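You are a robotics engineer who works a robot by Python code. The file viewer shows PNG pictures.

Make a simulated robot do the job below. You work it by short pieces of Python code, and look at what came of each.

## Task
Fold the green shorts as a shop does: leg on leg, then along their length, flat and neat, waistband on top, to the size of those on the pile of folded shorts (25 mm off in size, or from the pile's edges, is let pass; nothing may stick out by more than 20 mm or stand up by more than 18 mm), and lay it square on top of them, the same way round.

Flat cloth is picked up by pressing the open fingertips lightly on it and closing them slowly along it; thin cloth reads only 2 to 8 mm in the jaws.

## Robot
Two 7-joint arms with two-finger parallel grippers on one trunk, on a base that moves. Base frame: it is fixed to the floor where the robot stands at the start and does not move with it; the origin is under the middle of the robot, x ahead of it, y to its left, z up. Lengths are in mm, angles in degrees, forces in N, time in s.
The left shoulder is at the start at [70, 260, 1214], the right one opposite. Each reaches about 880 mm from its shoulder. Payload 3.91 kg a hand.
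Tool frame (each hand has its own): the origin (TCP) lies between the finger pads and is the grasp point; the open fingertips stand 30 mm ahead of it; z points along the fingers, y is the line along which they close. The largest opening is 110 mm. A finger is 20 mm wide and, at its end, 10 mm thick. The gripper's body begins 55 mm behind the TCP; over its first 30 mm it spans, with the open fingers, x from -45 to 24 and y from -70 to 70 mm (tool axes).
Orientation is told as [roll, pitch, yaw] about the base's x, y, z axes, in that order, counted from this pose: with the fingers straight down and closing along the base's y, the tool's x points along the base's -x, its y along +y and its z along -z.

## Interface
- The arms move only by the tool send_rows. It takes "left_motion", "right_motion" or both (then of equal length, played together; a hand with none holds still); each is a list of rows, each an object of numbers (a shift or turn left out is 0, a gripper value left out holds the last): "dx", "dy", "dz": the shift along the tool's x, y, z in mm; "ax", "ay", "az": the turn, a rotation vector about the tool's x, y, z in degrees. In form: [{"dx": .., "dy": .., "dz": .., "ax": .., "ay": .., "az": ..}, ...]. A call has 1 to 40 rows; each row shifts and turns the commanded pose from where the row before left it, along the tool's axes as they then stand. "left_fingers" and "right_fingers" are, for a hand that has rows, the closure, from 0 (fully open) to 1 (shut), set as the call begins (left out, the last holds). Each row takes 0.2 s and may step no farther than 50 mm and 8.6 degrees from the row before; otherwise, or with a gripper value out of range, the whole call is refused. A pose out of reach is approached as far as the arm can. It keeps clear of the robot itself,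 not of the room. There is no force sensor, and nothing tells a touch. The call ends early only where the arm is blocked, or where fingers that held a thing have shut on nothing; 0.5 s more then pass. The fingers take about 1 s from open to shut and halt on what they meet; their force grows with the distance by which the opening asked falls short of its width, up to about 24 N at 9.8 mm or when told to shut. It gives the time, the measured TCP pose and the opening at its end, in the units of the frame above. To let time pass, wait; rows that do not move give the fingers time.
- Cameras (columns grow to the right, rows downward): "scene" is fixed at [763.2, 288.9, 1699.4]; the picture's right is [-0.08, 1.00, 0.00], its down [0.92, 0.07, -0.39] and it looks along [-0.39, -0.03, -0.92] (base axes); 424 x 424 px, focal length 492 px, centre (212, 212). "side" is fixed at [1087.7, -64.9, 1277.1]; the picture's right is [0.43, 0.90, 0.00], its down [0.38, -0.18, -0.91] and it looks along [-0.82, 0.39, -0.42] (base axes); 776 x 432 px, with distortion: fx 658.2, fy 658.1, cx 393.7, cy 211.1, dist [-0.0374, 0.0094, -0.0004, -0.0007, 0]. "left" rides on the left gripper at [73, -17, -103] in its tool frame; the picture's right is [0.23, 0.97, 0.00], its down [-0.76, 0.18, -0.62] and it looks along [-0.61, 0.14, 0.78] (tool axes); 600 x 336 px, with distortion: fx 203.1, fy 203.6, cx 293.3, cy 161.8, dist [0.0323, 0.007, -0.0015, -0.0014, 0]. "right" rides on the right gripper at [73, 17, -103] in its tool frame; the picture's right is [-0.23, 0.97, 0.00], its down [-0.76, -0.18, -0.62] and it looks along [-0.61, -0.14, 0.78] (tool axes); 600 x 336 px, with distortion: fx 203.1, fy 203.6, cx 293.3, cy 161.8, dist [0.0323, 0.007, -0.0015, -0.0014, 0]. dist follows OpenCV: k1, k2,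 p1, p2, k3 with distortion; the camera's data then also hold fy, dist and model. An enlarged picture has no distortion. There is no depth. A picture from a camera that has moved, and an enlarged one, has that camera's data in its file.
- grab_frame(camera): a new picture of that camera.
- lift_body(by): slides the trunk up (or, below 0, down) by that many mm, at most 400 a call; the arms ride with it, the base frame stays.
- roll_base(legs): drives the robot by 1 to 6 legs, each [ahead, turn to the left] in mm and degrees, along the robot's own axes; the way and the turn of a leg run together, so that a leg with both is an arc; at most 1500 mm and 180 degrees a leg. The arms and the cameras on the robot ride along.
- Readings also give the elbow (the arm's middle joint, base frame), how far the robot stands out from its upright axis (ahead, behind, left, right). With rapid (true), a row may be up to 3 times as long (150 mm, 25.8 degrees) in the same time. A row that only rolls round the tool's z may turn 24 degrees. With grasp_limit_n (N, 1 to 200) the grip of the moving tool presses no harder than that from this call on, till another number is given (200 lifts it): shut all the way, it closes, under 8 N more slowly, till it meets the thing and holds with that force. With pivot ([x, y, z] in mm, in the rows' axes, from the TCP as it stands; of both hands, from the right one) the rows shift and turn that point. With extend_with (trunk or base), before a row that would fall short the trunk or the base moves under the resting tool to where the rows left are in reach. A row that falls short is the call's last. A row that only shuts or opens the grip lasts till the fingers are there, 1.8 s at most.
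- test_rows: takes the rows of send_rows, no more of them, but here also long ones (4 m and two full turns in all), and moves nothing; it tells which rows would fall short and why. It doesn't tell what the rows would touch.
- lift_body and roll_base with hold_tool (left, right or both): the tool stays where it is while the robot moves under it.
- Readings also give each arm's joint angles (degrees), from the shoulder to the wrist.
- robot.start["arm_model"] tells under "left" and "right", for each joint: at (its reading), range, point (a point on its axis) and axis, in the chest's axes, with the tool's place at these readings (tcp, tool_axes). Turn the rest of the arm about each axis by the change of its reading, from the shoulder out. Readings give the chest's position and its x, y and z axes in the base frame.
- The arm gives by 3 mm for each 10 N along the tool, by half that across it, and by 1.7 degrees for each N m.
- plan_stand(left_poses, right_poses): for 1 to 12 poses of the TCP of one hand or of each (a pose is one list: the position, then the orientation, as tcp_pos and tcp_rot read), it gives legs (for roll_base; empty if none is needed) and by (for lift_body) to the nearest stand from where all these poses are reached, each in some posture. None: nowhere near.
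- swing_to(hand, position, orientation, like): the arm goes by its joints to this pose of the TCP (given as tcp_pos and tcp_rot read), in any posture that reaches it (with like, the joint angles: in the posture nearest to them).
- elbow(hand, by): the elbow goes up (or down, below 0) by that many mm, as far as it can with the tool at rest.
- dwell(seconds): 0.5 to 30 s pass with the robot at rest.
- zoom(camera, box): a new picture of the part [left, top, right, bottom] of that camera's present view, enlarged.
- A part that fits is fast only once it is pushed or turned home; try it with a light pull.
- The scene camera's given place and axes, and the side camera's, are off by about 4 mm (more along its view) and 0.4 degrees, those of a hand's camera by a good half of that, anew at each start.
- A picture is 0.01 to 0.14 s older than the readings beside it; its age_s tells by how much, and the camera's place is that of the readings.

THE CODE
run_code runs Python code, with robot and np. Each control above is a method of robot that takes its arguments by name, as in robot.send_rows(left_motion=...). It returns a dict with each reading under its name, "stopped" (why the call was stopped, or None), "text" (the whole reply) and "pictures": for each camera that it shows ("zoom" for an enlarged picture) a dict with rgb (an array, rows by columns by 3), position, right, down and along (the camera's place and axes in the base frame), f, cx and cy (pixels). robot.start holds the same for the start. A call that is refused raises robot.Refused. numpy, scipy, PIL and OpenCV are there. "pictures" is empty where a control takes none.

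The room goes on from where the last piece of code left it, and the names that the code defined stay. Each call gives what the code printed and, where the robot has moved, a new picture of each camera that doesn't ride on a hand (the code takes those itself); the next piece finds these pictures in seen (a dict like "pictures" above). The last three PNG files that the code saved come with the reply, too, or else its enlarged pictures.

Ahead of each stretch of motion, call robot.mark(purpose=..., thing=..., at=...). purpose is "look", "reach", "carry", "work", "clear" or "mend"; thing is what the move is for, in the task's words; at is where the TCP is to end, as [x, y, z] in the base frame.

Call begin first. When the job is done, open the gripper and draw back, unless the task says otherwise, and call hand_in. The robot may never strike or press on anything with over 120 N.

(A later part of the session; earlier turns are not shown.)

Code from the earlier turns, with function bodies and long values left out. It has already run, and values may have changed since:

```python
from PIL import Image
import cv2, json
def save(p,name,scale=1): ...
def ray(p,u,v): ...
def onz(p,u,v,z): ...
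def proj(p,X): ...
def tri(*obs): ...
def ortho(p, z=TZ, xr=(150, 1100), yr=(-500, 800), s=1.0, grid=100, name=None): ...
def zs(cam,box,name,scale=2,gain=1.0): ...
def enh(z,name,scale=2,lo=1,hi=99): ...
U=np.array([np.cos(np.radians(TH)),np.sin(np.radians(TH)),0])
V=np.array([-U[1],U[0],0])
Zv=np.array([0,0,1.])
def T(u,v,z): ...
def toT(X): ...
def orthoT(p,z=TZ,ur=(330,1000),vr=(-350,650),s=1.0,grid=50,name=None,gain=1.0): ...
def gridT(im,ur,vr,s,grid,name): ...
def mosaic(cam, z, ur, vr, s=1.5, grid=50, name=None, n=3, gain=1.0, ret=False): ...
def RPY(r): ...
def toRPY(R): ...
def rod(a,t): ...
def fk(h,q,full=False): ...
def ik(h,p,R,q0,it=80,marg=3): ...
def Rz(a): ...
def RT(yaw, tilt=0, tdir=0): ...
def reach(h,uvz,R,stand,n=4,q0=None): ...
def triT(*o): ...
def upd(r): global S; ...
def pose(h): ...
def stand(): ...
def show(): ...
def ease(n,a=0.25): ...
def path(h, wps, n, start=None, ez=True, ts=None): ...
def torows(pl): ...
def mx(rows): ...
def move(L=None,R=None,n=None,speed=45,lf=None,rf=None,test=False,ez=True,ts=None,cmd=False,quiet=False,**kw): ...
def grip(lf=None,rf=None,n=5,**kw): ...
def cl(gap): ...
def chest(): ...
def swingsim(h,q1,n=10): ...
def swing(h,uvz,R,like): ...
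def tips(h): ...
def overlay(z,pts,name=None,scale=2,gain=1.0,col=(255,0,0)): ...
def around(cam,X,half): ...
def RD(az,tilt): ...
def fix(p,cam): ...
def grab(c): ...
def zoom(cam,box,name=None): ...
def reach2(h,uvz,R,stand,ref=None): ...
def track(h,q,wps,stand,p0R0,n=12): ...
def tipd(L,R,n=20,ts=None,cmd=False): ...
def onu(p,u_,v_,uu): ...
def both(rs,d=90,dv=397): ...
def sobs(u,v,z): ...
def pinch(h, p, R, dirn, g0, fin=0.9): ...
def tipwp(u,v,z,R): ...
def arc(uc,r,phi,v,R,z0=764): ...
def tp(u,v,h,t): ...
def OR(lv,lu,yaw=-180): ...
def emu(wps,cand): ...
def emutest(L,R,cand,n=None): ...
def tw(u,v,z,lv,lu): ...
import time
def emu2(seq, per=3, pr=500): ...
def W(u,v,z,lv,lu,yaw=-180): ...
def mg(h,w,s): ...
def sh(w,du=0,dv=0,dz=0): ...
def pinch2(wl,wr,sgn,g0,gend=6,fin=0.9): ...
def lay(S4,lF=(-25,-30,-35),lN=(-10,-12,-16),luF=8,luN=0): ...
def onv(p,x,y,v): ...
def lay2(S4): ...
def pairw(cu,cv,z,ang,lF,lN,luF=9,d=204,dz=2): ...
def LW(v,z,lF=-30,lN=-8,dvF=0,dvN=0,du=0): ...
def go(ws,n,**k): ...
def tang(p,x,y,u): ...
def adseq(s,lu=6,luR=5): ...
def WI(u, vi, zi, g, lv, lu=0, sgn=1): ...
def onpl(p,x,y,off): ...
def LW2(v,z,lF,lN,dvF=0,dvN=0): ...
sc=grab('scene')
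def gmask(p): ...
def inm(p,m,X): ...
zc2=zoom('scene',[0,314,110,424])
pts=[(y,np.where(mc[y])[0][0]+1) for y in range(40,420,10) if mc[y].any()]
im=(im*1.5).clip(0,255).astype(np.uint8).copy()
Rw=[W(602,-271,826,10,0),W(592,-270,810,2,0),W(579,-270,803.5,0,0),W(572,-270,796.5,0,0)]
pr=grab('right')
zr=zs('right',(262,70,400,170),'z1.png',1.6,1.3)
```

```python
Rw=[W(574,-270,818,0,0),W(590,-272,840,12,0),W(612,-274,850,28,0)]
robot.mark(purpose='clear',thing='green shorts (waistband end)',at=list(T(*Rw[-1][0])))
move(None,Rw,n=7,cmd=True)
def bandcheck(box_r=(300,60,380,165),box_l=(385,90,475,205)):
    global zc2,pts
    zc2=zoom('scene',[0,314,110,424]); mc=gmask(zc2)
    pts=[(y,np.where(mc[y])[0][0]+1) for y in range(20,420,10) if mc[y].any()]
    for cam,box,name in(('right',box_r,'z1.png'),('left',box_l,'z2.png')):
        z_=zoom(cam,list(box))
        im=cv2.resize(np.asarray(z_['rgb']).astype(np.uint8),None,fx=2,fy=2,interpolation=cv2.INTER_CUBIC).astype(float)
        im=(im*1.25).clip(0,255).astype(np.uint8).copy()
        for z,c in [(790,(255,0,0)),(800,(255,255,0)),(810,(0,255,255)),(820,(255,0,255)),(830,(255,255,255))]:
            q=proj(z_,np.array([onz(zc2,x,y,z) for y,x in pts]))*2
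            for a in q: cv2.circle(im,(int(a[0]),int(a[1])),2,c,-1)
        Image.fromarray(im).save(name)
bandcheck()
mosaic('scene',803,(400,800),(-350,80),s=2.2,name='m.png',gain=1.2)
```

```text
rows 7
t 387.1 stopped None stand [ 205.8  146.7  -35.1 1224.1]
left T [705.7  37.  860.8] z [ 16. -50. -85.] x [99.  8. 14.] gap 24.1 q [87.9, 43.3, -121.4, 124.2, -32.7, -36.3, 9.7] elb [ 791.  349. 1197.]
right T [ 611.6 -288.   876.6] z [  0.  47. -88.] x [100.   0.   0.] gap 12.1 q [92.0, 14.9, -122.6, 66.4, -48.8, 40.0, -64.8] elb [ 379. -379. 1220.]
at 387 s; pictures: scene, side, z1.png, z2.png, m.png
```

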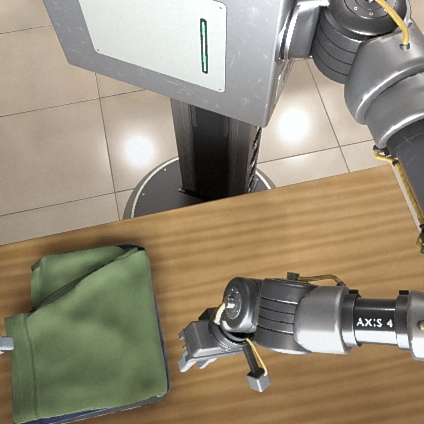

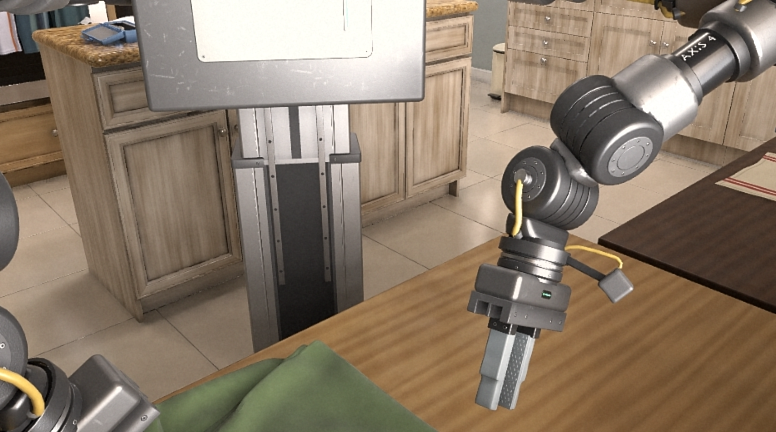

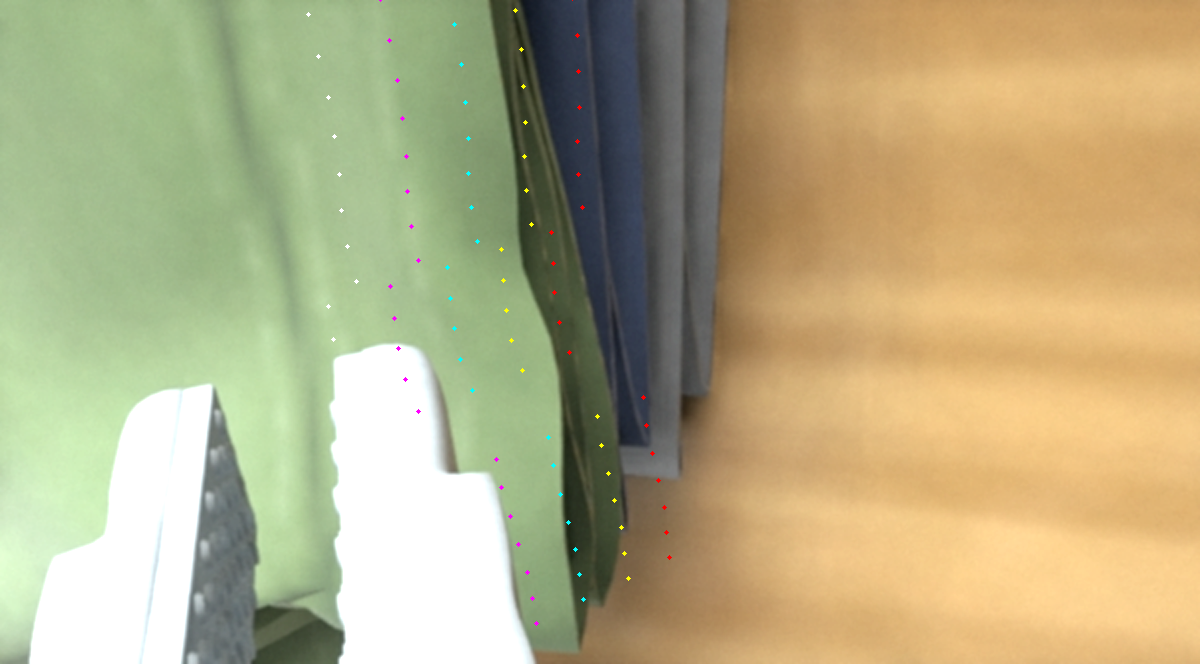

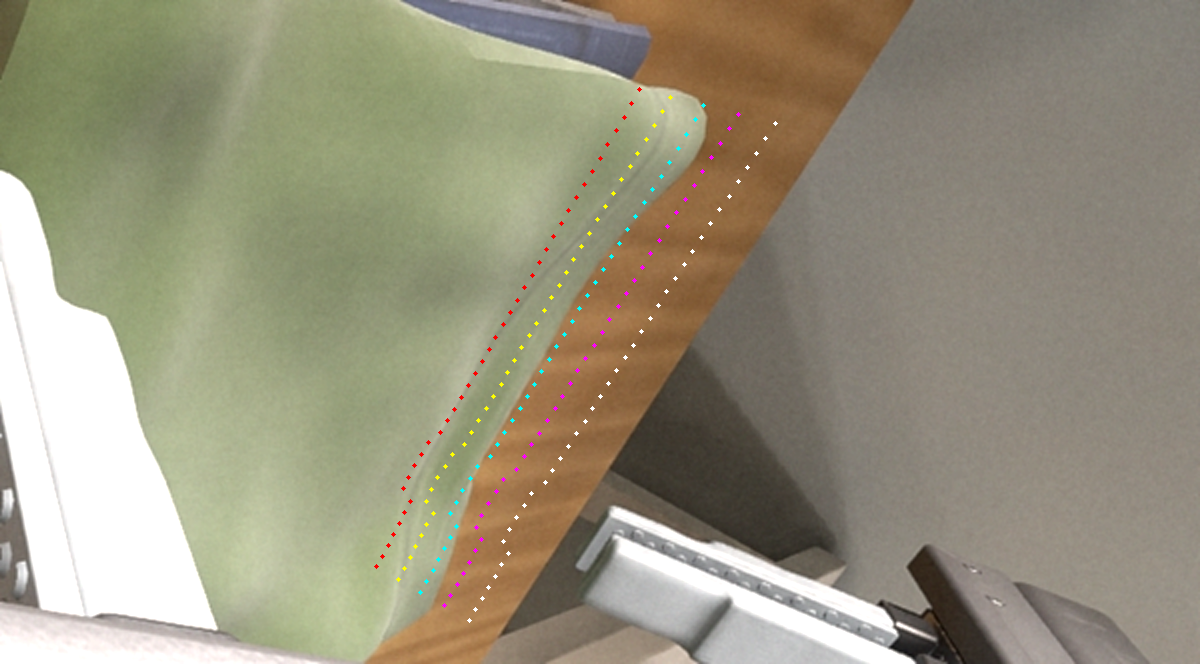

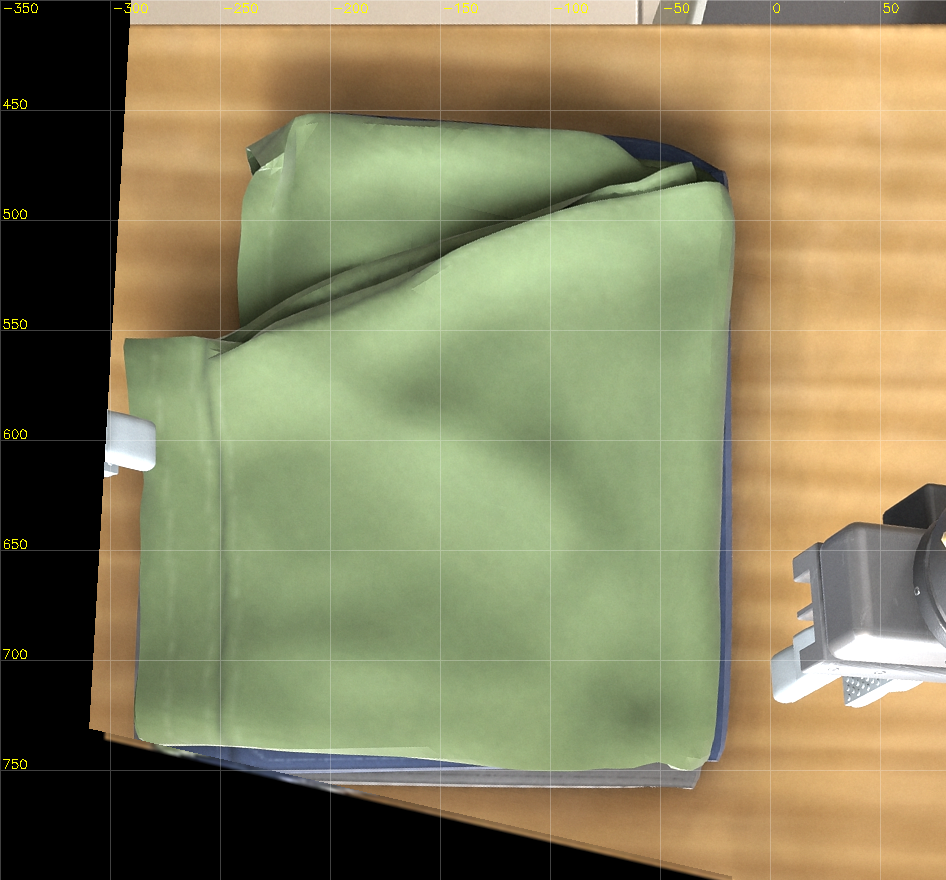

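```python
def zat(cam,u,v,z,w):
    p=grab(cam); H_,W_=p['rgb'].shape[:2]; q=proj(p,np.array([T(u,v,z)]))[0]; h=w*H_/W_
    x0=int(np.clip(q[0]-w/2,0,W_-w)); y0=int(np.clip(q[1]-h/2,0,H_-h))
    return zoom(cam,[x0,y0,int(x0+w),int(y0+h)])
def hp(o,s1=1.0,s2=6):
    g=np.log(o[...,1].astype(np.float32)+8); return cv2.GaussianBlur(g,(0,0),s1)-cv2.GaussianBlur(g,(0,0),s2)
A=zat('scene',560,-170,810,72); B=zat('side',560,-170,810,130); C=zat('right',590,-190,810,100)
out=[]
for p in(A,B,C):
    o=orthoT(p,812,(510,620),(-230,-120),3,0,None,1.0); out.append((128+hp(o,1.5,10)*6000).clip(0,255))
Image.fromarray(np.hstack(out).astype(np.uint8)).save('z1.png')
```

```text
at 387 s; pictures: z1.png
```

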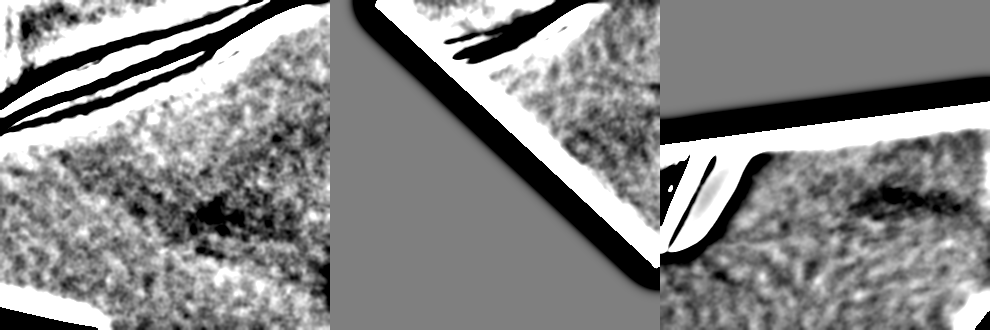

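```python
def zavg(cam,u,v,z,w,n=10):
    p=grab(cam); H_,W_=p['rgb'].shape[:2]; q=proj(p,np.array([T(u,v,z)]))[0]; h=w*H_/W_
    x0=int(np.clip(q[0]-w/2,0,W_-w)); y0=int(np.clip(q[1]-h/2,0,H_-h))
    ims=[]
    for i in range(n):
        z_=zoom(cam,[x0,y0,int(x0+w),int(y0+h)]); ims.append(np.asarray(z_['rgb']).astype(np.float32).sum(2))
    z_['g']=np.mean(ims,0); z_['a']=np.mean(ims[::2],0); z_['b']=np.mean(ims[1::2],0); return z_
A=zavg('scene',620,-190,810,72); C=zavg('right',620,-190,810,100)
def bp(g,s1,s2): 
    g=np.log(g+8); return cv2.GaussianBlur(g,(0,0),s1)-cv2.GaussianBlur(g,(0,0),s2)
for p in(A,C):
    for s1,s2 in[(1,3),(2,6),(4,12)]:
        a=bp(p['a'],s1,s2)[120:220,150:300]; b=bp(p['b'],s1,s2)[120:220,150:300]; print(s1,np.corrcoef(a.ravel(),b.ravel())[0,1].round(2),a.std().round(5))
Image.fromarray(np.hstack([(128+bp(p['g'],1.5,8)[:332]*9000).clip(0,255) for p in(A,C)]).astype(np.uint8)).save('z1.png')
```

```text
1 0.54 0.00256
2 0.93 0.0035
4 0.99 0.00463
1 0.69 0.00155
2 0.96 0.00234
4 0.99 0.00306
at 387 s; pictures: z1.png
```

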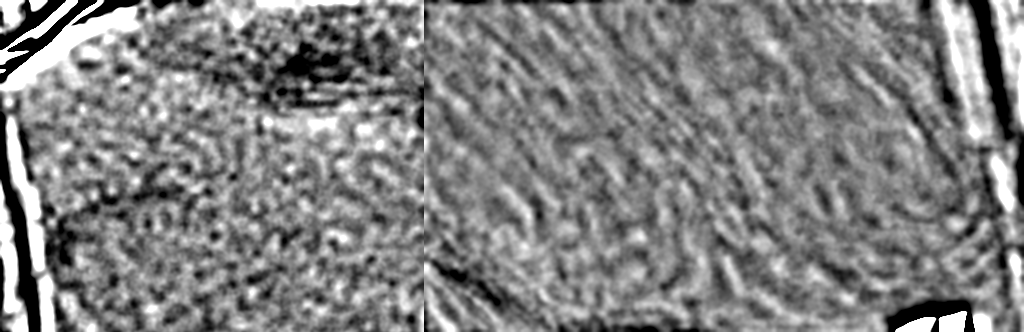

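```python
def tiles(cam,ur,vr,z,w,n=4,step=0.8):
    p=grab(cam); H_,W_=p['rgb'].shape[:2]; h=w*H_/W_
    c=np.array([T(u,v,z) for u in np.linspace(*ur,25) for v in np.linspace(*vr,25)]); rel=c-p['position']; dep=rel@p['along']; c=c[(dep>1)&(np.linalg.norm(rel,axis=1)<dep*2.2)]
    q=proj(p,c); q=q[(q[:,0]>0)&(q[:,0]<W_)&(q[:,1]>0)&(q[:,1]<H_)]
    x0,y0=q.min(0); x1,y1=q.max(0); out=[]
    nx=int(np.ceil(max(0,x1-x0-w)/(w*step)))+1; ny=int(np.ceil(max(0,y1-y0-h)/(h*step)))+1
    for xa in np.linspace(x0,max(x0,x1-w),nx):
        for ya in np.linspace(y0,max(y0,y1-h),ny):
            xa_=int(min(xa,W_-w)); ya_=int(min(ya,H_-h))
            if ((q[:,0]>xa_)&(q[:,0]<xa_+w)&(q[:,1]>ya_)&(q[:,1]<ya_+h)).sum()<2: continue
            ims=[]
            for i in range(n):
                z_=zoom(cam,[xa_,ya_,int(xa_+w),int(ya_+h)]); ims.append(np.asarray(z_['rgb']).astype(np.float32))
            m=np.mean(ims,0); z_['rgb']=m; z_['g']=np.log(m.sum(2)+8); z_['m']=gmask(z_); out.append(z_)
    return out
def orth(tl,z,ur,vr,s=2,du=0,dv=0):
    us=np.arange(ur[0],ur[1],1/s)+du; vs=np.arange(vr[0],vr[1],1/s)+dv; Vv,Uu=np.meshgrid(vs,us)
    k=8; Uc,Vc=Uu[::k,::k],Vv[::k,::k]
    P=np.array(Uu.reshape(-1,1)*U+Vv.reshape(-1,1)*V+Zv*(z if np.isscalar(z) else z.reshape(-1,1)),np.float32)
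    acc=np.zeros(Uu.shape,np.float32); wt=np.zeros(Uu.shape,np.float32)
    for p in tl:
        uv=proj(p,P).astype(np.float32); mx_,my_=uv[:,0].reshape(Uu.shape),uv[:,1].reshape(Uu.shape)
        g=cv2.remap(p['g'],mx_,my_,cv2.INTER_LINEAR,borderMode=cv2.BORDER_REPLICATE); m=cv2.remap(p['m'].astype(np.float32),mx_,my_,cv2.INTER_LINEAR)
        g=cv2.GaussianBlur(g,(0,0),0.55*s)-cv2.GaussianBlur(g,(0,0),1.6*s); m=cv2.erode(m,np.ones((7,7)))
        acc+=g*m; wt+=m
    g=acc/np.maximum(wt,1e-3); g=g/np.sqrt(cv2.GaussianBlur(g*g,(0,0),2*s)+1e-7)
    return g,wt>0.5
def ncc(a,b,sg):
    f=lambda x:cv2.GaussianBlur(x,(0,0),sg)
    return f(a*b)/np.sqrt(f(a*a)*f(b*b)+1e-3)
t0=time.time()
TS=tiles('scene',(445,750),(-295,-15),808,100); TR=tiles('right',(445,750),(-295,-15),808,130); TD=tiles('side',(445,750),(-295,-15),808,170); TL=tiles('left',(445,750),(-295,-15),808,100)
print(len(TS),len(TR),len(TD),len(TL),time.time()-t0)
ur,vr=(580,660),(-230,-150)
res=[]
for z in range(798,822,1):
    a,ma=orth(TS,z,ur,vr); b,mb=orth(TR,z,ur,vr)
    row=[]
    for d in range(-14,15):
        row.append(np.percentile(ncc(np.roll(a,d,0),b,10)[20:-20,20:-20],95))
    res.append(row)
res=np.array(res); print(res.max(0).round(2)); print(res.max(1).round(2)); print(time.time()-t0)
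```

```text
6 12 6 15 55.76488709449768
[0.2 0.2 0.3 0.3 0.4 0.5 0.5 0.6 0.5 0.4 0.3 0.2 0.2 0.2 0.2 0.2 0.3 0.3 0.3 0.3 0.3 0.3 0.3 0.2 0.2 0.3 0.3 0.3 0.3]
[0.3 0.3 0.2 0.2 0.3 0.3 0.3 0.3 0.3 0.2 0.3 0.5 0.6 0.5 0.4 0.3 0.4 0.4 0.3 0.3 0.3 0.3 0.3 0.3]
58.06309676170349
at 387 s; pictures: 1328_zoom.png, 1329_zoom.png, 1330_zoom.png
```

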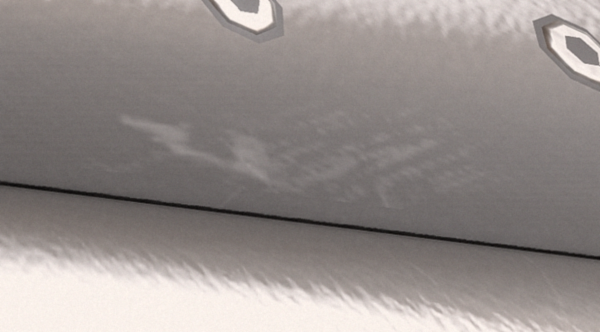

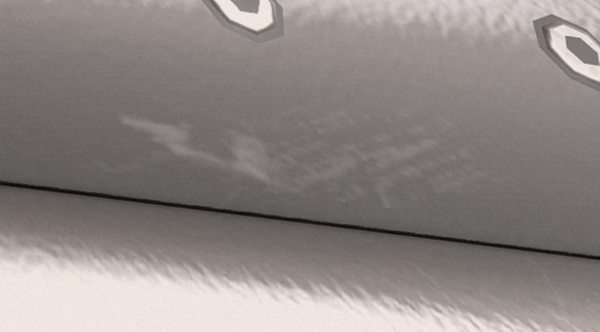

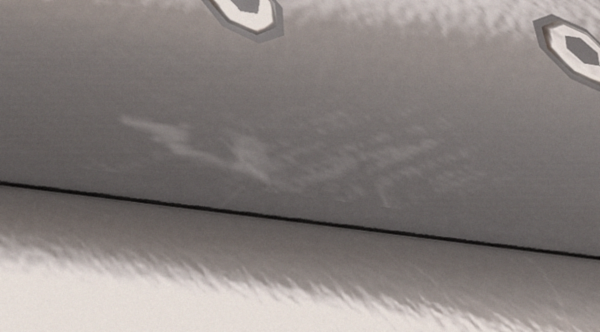

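```python
import matplotlib
ur,vr=(445,755),(-300,-10); ZS=np.arange(792,832,0.75)
def stack(tl): 
    o=[orth(tl,z,ur,vr) for z in ZS]; return np.array([x[0]*x[1] for x in o]),np.array([x[1] for x in o])
t0=time.time()
SS,SM=stack(TS); RS,RM=stack(TR); DS,DM=stack(TD); print(time.time()-t0)
def sweep(A,B,offs,sg=7):
    vol=np.full(A.shape,-1,np.float32); sc=[]
    for (d,e) in offs:
        v=np.array([ncc(np.roll(A[i],(d,e),(0,1)),B[i],sg) for i in range(len(ZS))]); sc.append((v.max(0)>0.6).mean()); vol=np.maximum(vol,v)
    return vol,np.array(sc)
volR,sc=sweep(SS,RS,[(d,0) for d in range(-11,-2)]); print((sc*100).round(1))
volD,sc=sweep(SS,DS,[(d,d//2) for d in range(-16,17,2)]); print((sc*100).round(1))
print(time.time()-t0)
```

```text
Traceback (most recent call last):
  File "code191", line 1, in <module>
    import matplotlib
ModuleNotFoundError: No module named 'matplotlib'
at 387 s; pictures: none, as the robot has not moved
```

```python
ur,vr=(445,755),(-300,-10); ZS=np.arange(792,832,0.75)
def stack(tl): 
    o=[orth(tl,z,ur,vr) for z in ZS]; return np.array([x[0]*x[1] for x in o]),np.array([x[1] for x in o])
def sweep(A,B,offs,sg=7):
    vol=np.full(A.shape,-1,np.float32); sc=[]
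    for (d,e) in offs:
        v=np.array([ncc(np.roll(A[i],(d,e),(0,1)),B[i],sg) for i in range(len(ZS))]); sc.append((v.max(0)>0.6).mean()); vol=np.maximum(vol,v)
    return vol,np.array(sc)
t0=time.time()
SS,SM=stack(TS); RS,RM=stack(TR); print(time.time()-t0)
volR,sc=sweep(SS,RS,[(d,0) for d in range(-11,-2)]); print((sc*100).round(1)); print(time.time()-t0)
```

```text
34.22064161300659
[5.4 6.2 7.  8.  9.  9.1 7.9 5.9 4.5]
44.79323959350586
at 387 s; pictures: none, as the robot has not moved
```

```python
t0=time.time()
DS,DM=stack(TD)
volD,sc=sweep(SS[:,:400],DS[:,:400],[(d,0) for d in range(-24,25,2)]); print((sc*100).round(1))
print(time.time()-t0)
```

```text
[ 3.8  5.2  6.8  7.9 10.  12.3 11.6  8.3  6.2  5.6  5.7  5.8  5.7  5.4  5.2  4.8  4.3  4.2  4.1  3.9  2.8  2.3  2.   1.8  1.9]
22.833309173583984
at 387 s; pictures: none, as the robot has not moved
```

```python
def hmap(vol,thr=0.5,name=None,rows=None):
    vs_=np.array([cv2.GaussianBlur(v,(0,0),4) for v in vol]); k=vs_.argmax(0); c=vs_.max(0); z=ZS[k]
    im=cv2.applyColorMap(((z-798)/26*255).clip(0,255).astype(np.uint8),cv2.COLORMAP_TURBO)[...,::-1].copy(); im[c<thr]=40
    im=cv2.resize(im,None,fx=1.5,fy=1.5,interpolation=cv2.INTER_NEAREST)
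    for i in range(10,z.shape[0]-10,24):
        for j in range(10,z.shape[1]-10,32):
            w=c[i-6:i+7,j-6:j+7]>thr
            if w.mean()>0.4: cv2.putText(im,'%d'%round(np.median(z[i-6:i+7,j-6:j+7][w])-787),(int(j*1.5)-10,int(i*1.5)+5),0,0.5,(255,255,255),1,cv2.LINE_AA)
    for u in range(450,750,50): cv2.putText(im,str(u),(0,int((u-ur[0])*3)),0,0.4,(255,255,0),1)
    for v in range(-250,0,50): cv2.putText(im,str(v),(int((v-vr[0])*3),10),0,0.4,(255,255,0),1)
    Image.fromarray(im).save(name); return z,c
volR,_=sweep(SS,RS,[(d,0) for d in range(-10,-3)])
volD,_=sweep(SS[:,:400],DS[:,:400],[(d,0) for d in range(-18,-10)])
zR,cR=hmap(volR,0.45,'z1.png'); zD,cD=hmap(volD,0.45,'z2.png')
```

```text
at 387 s; pictures: z1.png, z2.png
```

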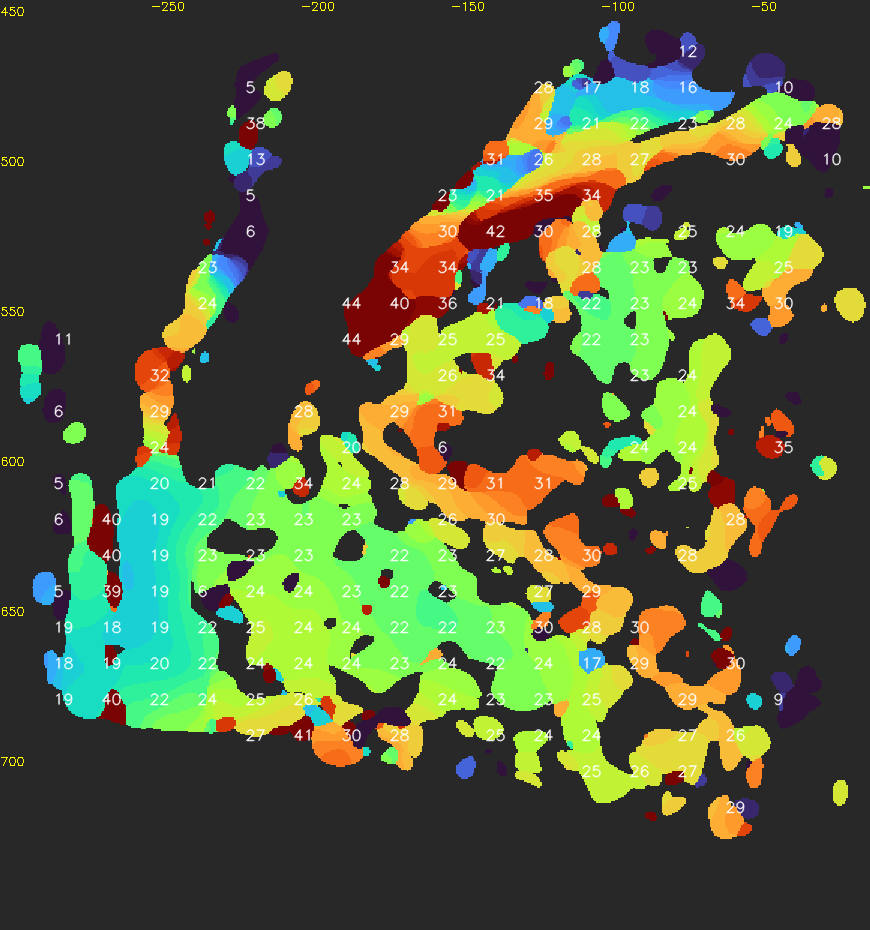

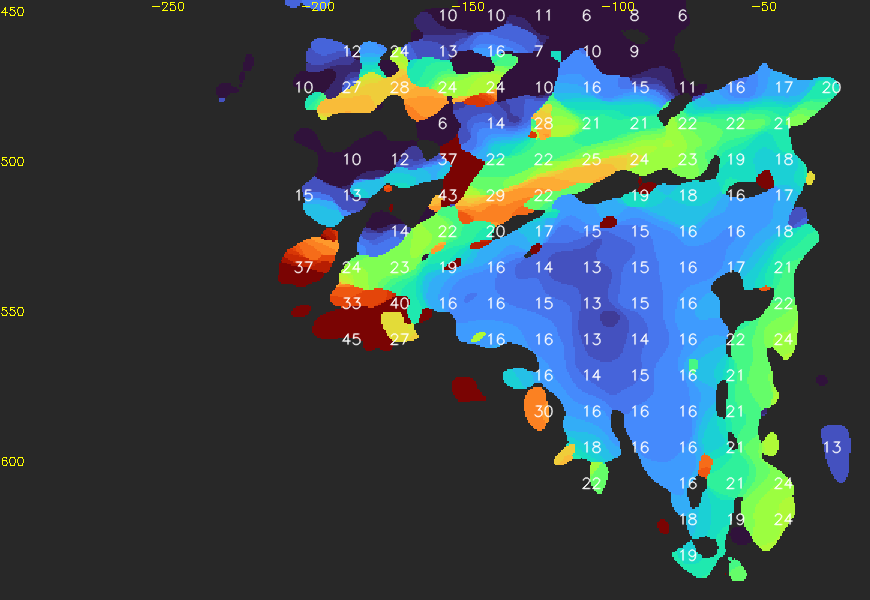

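```python
zl2=zoom('left',[360,150,440,215]); 
im=cv2.resize(np.asarray(zl2['rgb']).astype(np.uint8),None,fx=2,fy=2,interpolation=cv2.INTER_CUBIC).astype(float); im=(im*1.3).clip(0,255).astype(np.uint8).copy()
ridge=[(565,-285),(565,-270),(568,-255),(562,-240),(553,-220),(545,-200),(536,-180),(527,-160),(518,-140),(510,-120)]
for z,c in [(800,(255,255,0)),(810,(0,255,255)),(820,(255,0,255)),(830,(255,255,255))]:
    q=proj(zl2,np.array([T(u,v,z) for u,v in ridge]))*2
    for a in q: cv2.circle(im,(int(a[0]),int(a[1])),3,c,-1)
Image.fromarray(im).save('z1.png')
zs('right',(130,100,340,200),'z2.png',2,1.2)
zs('scene',(0,245,110,355),'z3.png',2.0,1.3)
```

```text
at 387 s; pictures: z1.png, z2.png, z3.png
```

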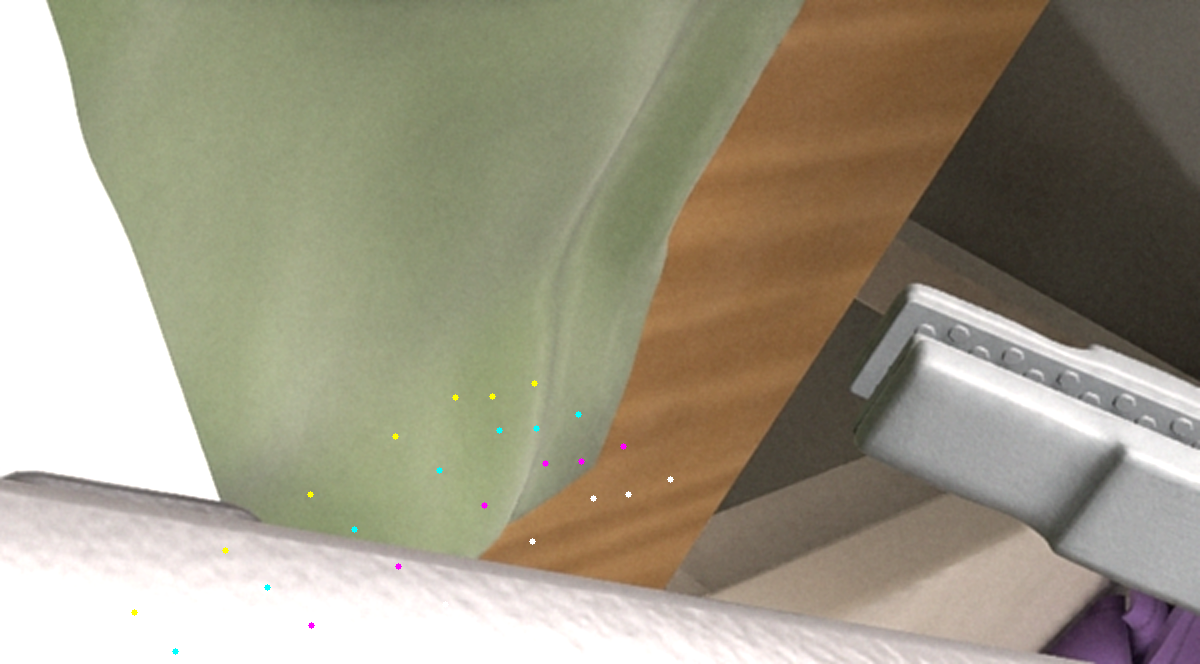

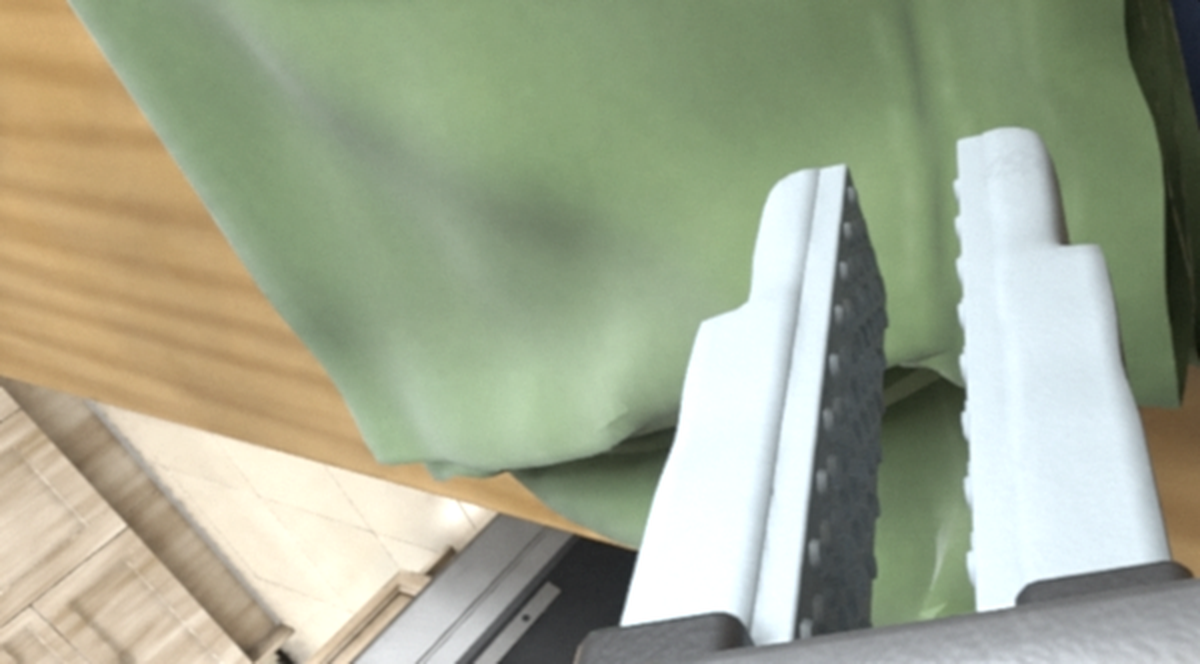

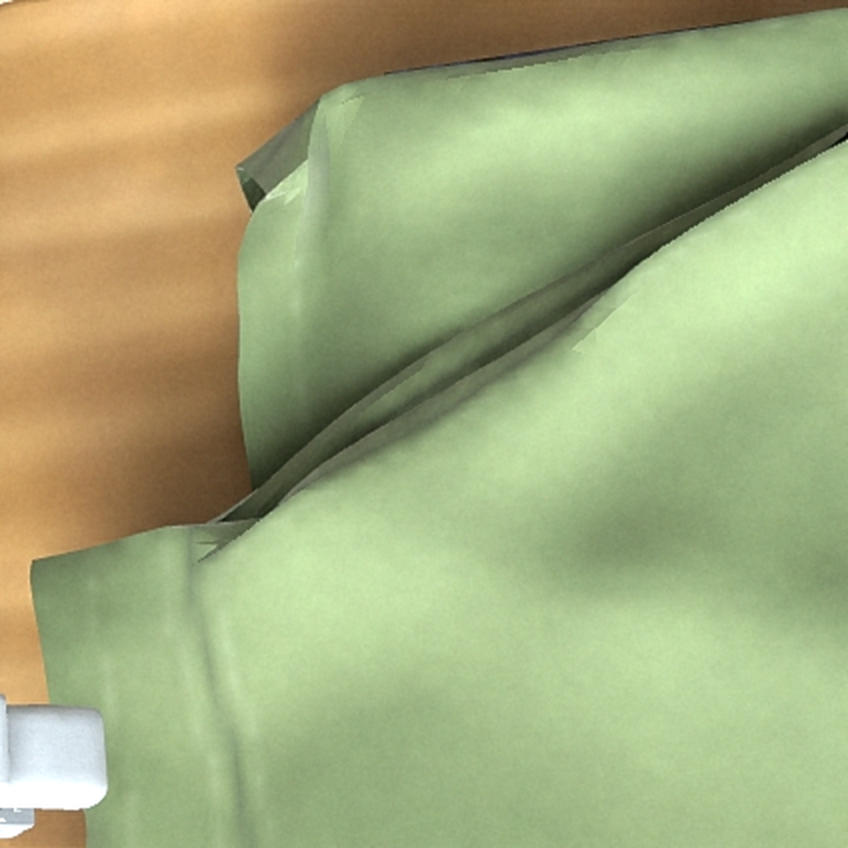

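```python
def WY(u,v,z,ang,lv=0,lu=0): return tipwp(u,v,z,Rz(ang)@OR(lv,lu))
Rw=[WY(580,-240,846,14,10),WY(564,-220,830,24),WY(561,-221,814,24),WY(559,-222,801,24)]
robot.mark(purpose='work',thing='green shorts (side seam)',at=list(T(*Rw[-1][0])))
r=move(None,Rw,n=10,cmd=True,test=True,ts=np.array([0.3,0.58,0.8,1.0]))
if 'every row' in r['text']:
    move(None,Rw,n=10,cmd=True,rf=cl(20),ts=np.array([0.3,0.58,0.8,1.0]))
    pr=grab('right'); save(pr,'r.png',1.6)
    zs('left',(350,130,460,215),'z2.png',1.6,1.2)
    zs('side',(60,300,330,432),'z3.png',1.4,1.3)
```

```text
10 [19.4  9. ] every row is in reach
Traceback (most recent call last):
  File "code196", line 6, in <module>
    move(None,Rw,n=10,cmd=True,rf=cl(20),ts=np.array([0.3,0.58,0.8,1.0]))
    ~~~~^^^^^^^^^^^^^^^^^^^^^^^^^^^^^^^^^^^^^^^^^^^^^^^^^^^^^^^^^^^^^^^^^
  File "code12", line 38, in move
    r=upd(robot.send_rows(**a,**kw))
          ~~~~~~~~~~~~~~~^^^^^^^^^^
Refused: row 3 steps farther than a row can; nothing moved
at 387 s; pictures: scene, side
```

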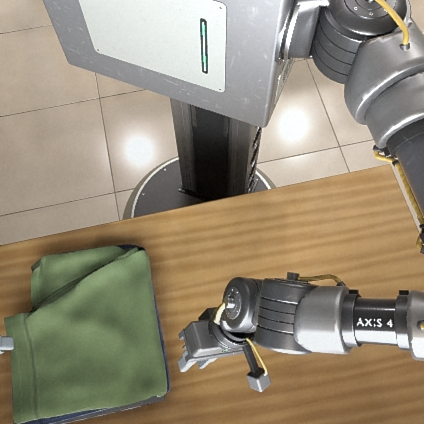

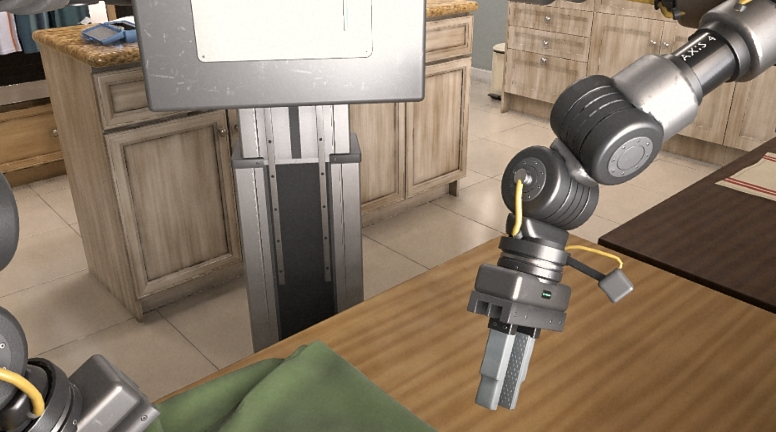

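```python
move(None,Rw,n=12,cmd=True,rf=cl(20),ts=np.array([0.33,0.6,0.8,1.0]))
pr=grab('right'); save(pr,'r.png',1.6)
zs('left',(350,130,460,215),'z2.png',1.6,1.2)
zs('side',(60,300,330,432),'z3.png',1.4,1.3)
```

```text
rows 12
t 389.9 stopped None stand [ 205.8  146.7  -35.1 1223. ]
left T [705.7  37.4 861. ] z [ 16. -50. -85.] x [99.  8. 14.] gap 24.1 q [88.1, 43.4, -121.3, 124.3, -32.9, -36.2, 9.8] elb [ 791.  349. 1197.]
right T [ 559.  -221.7  832.6] z [   0.    0. -100.] x [91. 41.  0.] gap 20.0 q [94.5, 7.8, -126.2, 94.5, -54.0, 1.9, -63.0] elb [ 410. -345. 1235.]
at 390 s; pictures: scene, side, r.png, z2.png, z3.png
```

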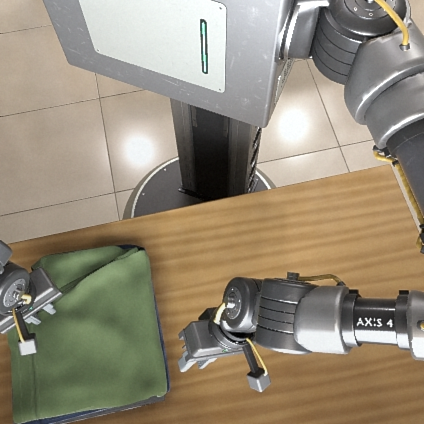

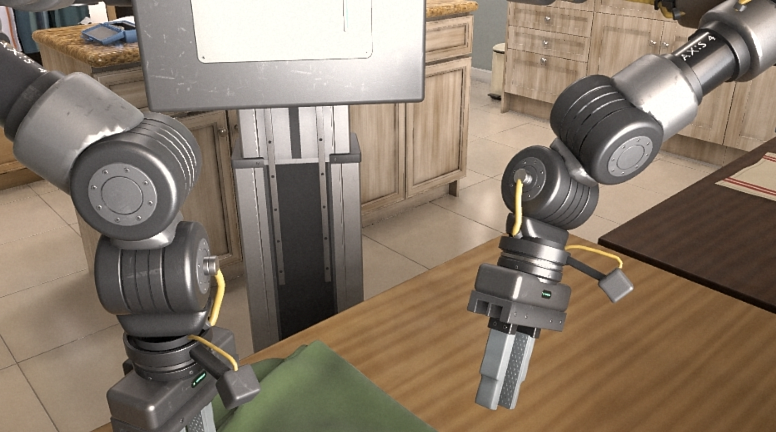

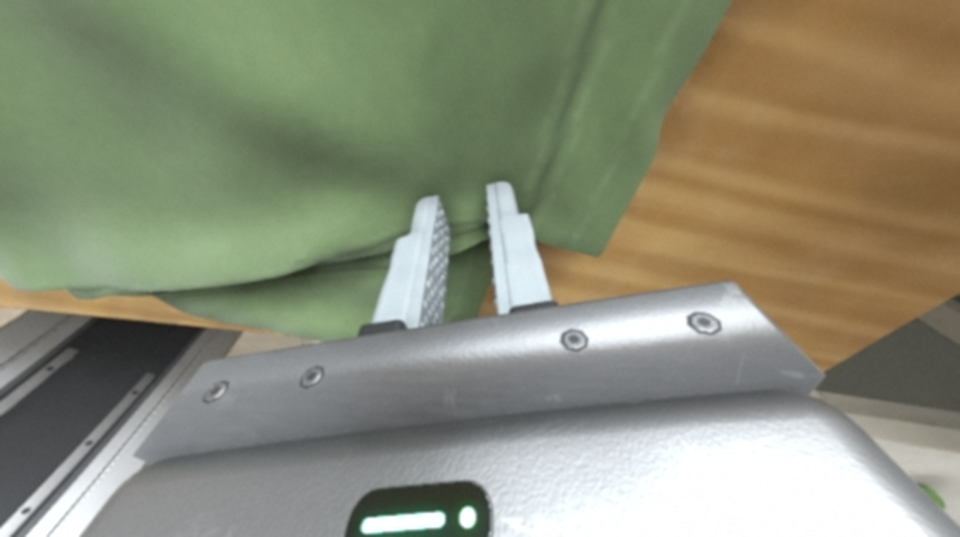

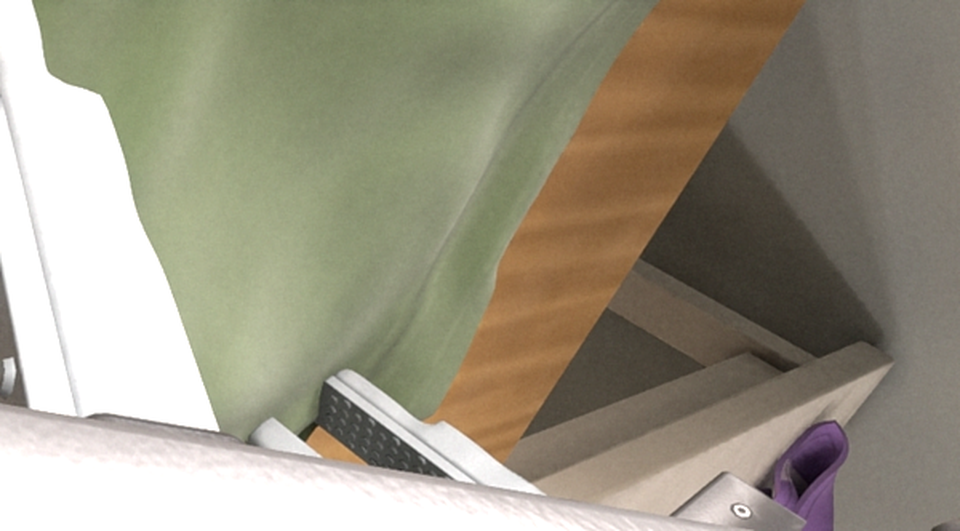

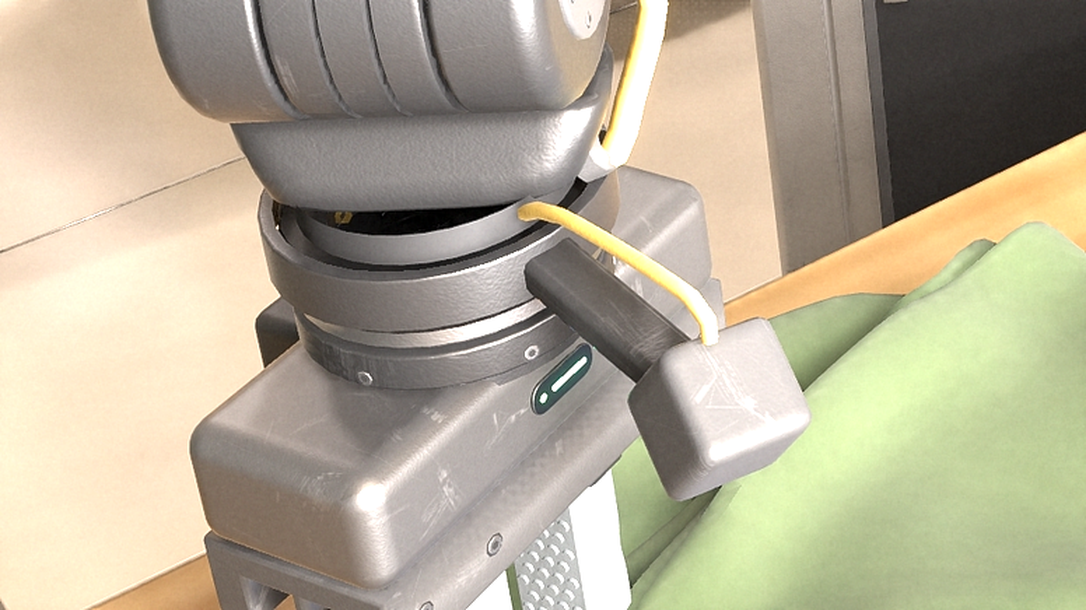

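```python
Rw=[WY(559,-221,820,24),WY(549,-198,836,24),WY(537,-170,833,24)]
robot.mark(purpose='work',thing='green shorts (side seam)',at=list(T(*WY(534,-168,800,24)[0])))
move(None,Rw,n=6,cmd=True)
pr=grab('right'); save(pr,'r.png',1.6)
def ridgecheck(name='z1.png',box=(360,150,440,215)):
    zl2=zoom('left',list(box))
    im=cv2.resize(np.asarray(zl2['rgb']).astype(np.uint8),None,fx=2,fy=2,interpolation=cv2.INTER_CUBIC).astype(float); im=(im*1.3).clip(0,255).astype(np.uint8).copy()
    for z,c in [(800,(255,255,0)),(810,(0,255,255)),(820,(255,0,255)),(830,(255,255,255))]:
        q=proj(zl2,np.array([T(u,v,z) for u,v in ridge]))*2
        for a in q: cv2.circle(im,(int(a[0]),int(a[1])),3,c,-1)
    Image.fromarray(im).save(name)
ridgecheck()
zs('right',(200,80,420,210),'z2.png',2,1.2)
```

```text
rows 6
t 391.5 stopped None stand [ 205.8  146.7  -35.1 1223. ]
left T [705.7  37.2 860.8] z [ 16. -50. -85.] x [99.  8. 14.] gap 24.1 q [88.1, 43.3, -121.3, 124.3, -32.9, -36.2, 9.9] elb [ 791.  349. 1197.]
right T [ 536.5 -170.8  863.1] z [   0.    0. -100.] x [91. 41.  0.] gap 20.2 q [97.2, 5.6, -122.1, 105.0, -57.7, -0.7, -51.8] elb [ 419. -333. 1254.]
at 391 s; pictures: scene, side, r.png, z1.png, z2.png
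```

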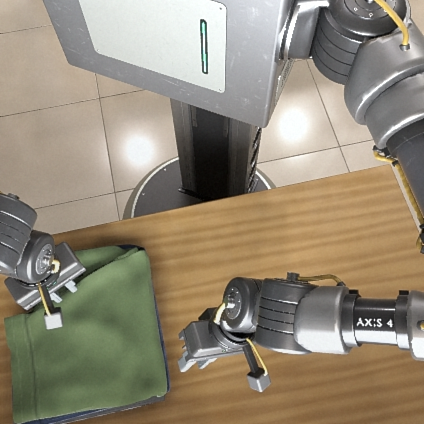

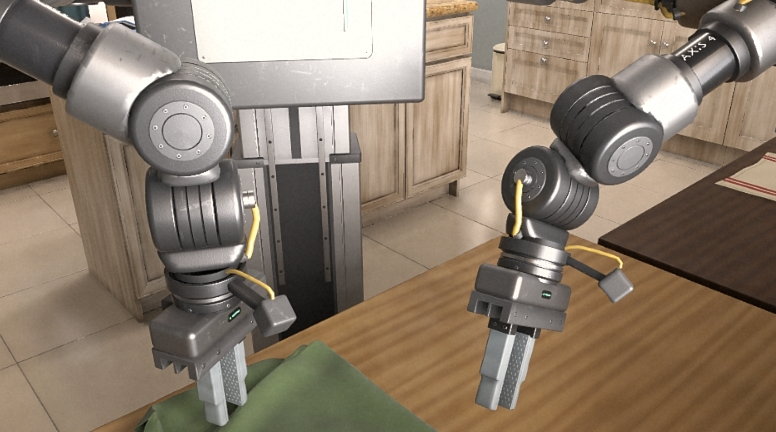

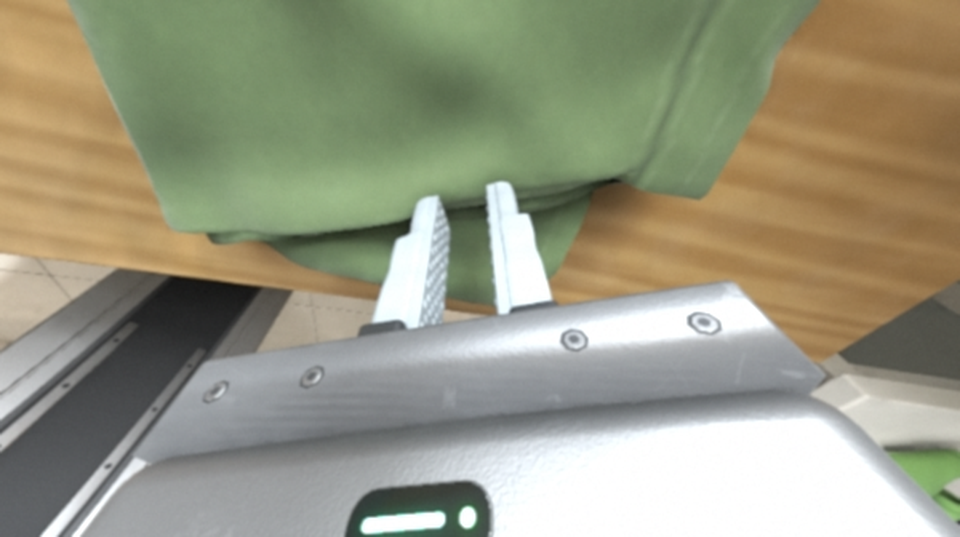

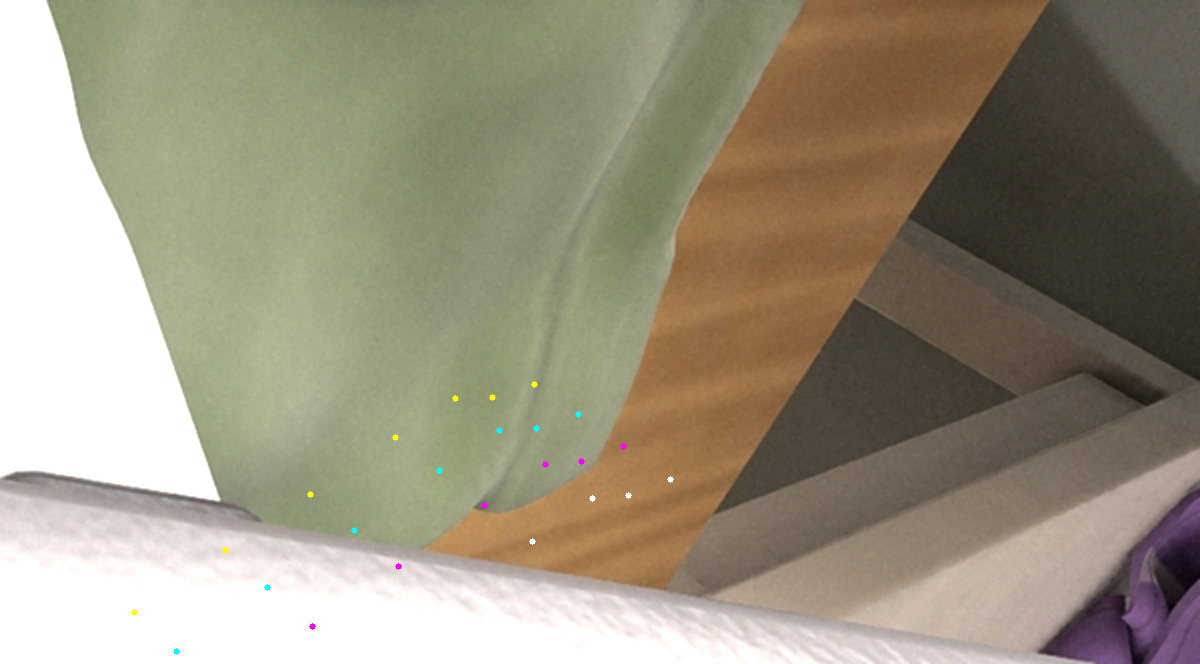

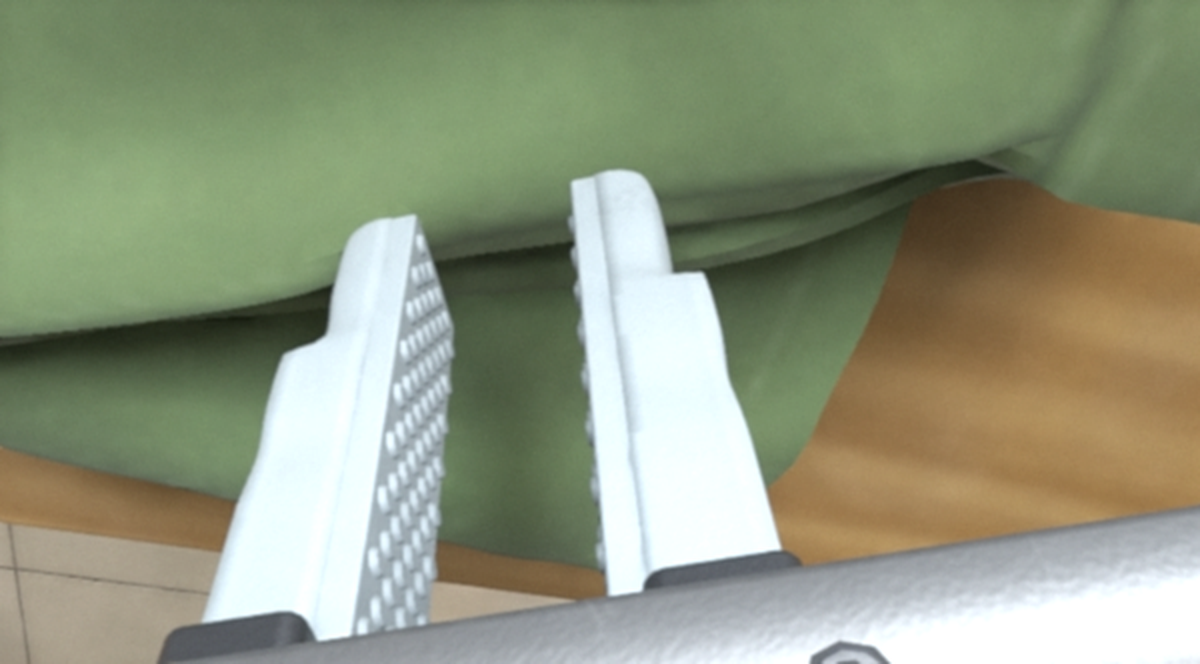

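```python
print([toT(onz(pr,x/1.6,y/1.6,814)).round() for x,y in[(580,182),(520,192),(465,203),(400,217),(340,230),(280,236)]])
move(None,[WY(536,-168,815,24),WY(534,-168,799,24)],n=5,cmd=True)
print(np.array([toT(p) for p in tips('right')]).mean(0))
pr=grab('right'); save(pr,'r.png',1.6)
zs('side',(120,300,390,432),'z3.png',1.4,1.3)
```

```text
[array([ 550., -225.,  814.]), array([ 539., -197.,  814.]), array([ 527., -171.,  814.]), array([ 513., -138.,  814.]), array([ 498., -106.,  814.]), array([487., -73., 814.])]
rows 5
t 392.9 stopped None stand [ 205.8  146.7  -35.1 1223.1]
left T [705.6  37.4 860.9] z [ 16. -50. -85.] x [99.  8. 14.] gap 24.1 q [88.0, 43.3, -121.3, 124.3, -32.9, -36.2, 9.8] elb [ 791.  349. 1197.]
right T [ 534.6 -168.1  831.5] z [   0.    0. -100.] x [91. 41.  1.] gap 20.2 q [93.3, 4.9, -123.7, 102.5, -56.3, -3.7, -53.4] elb [ 422. -329. 1228.]
OFF right [ 0.6 -0.1  2.5]
[ 534.7 -168.   801.5]
at 393 s; pictures: scene, side, r.png, z3.png
```

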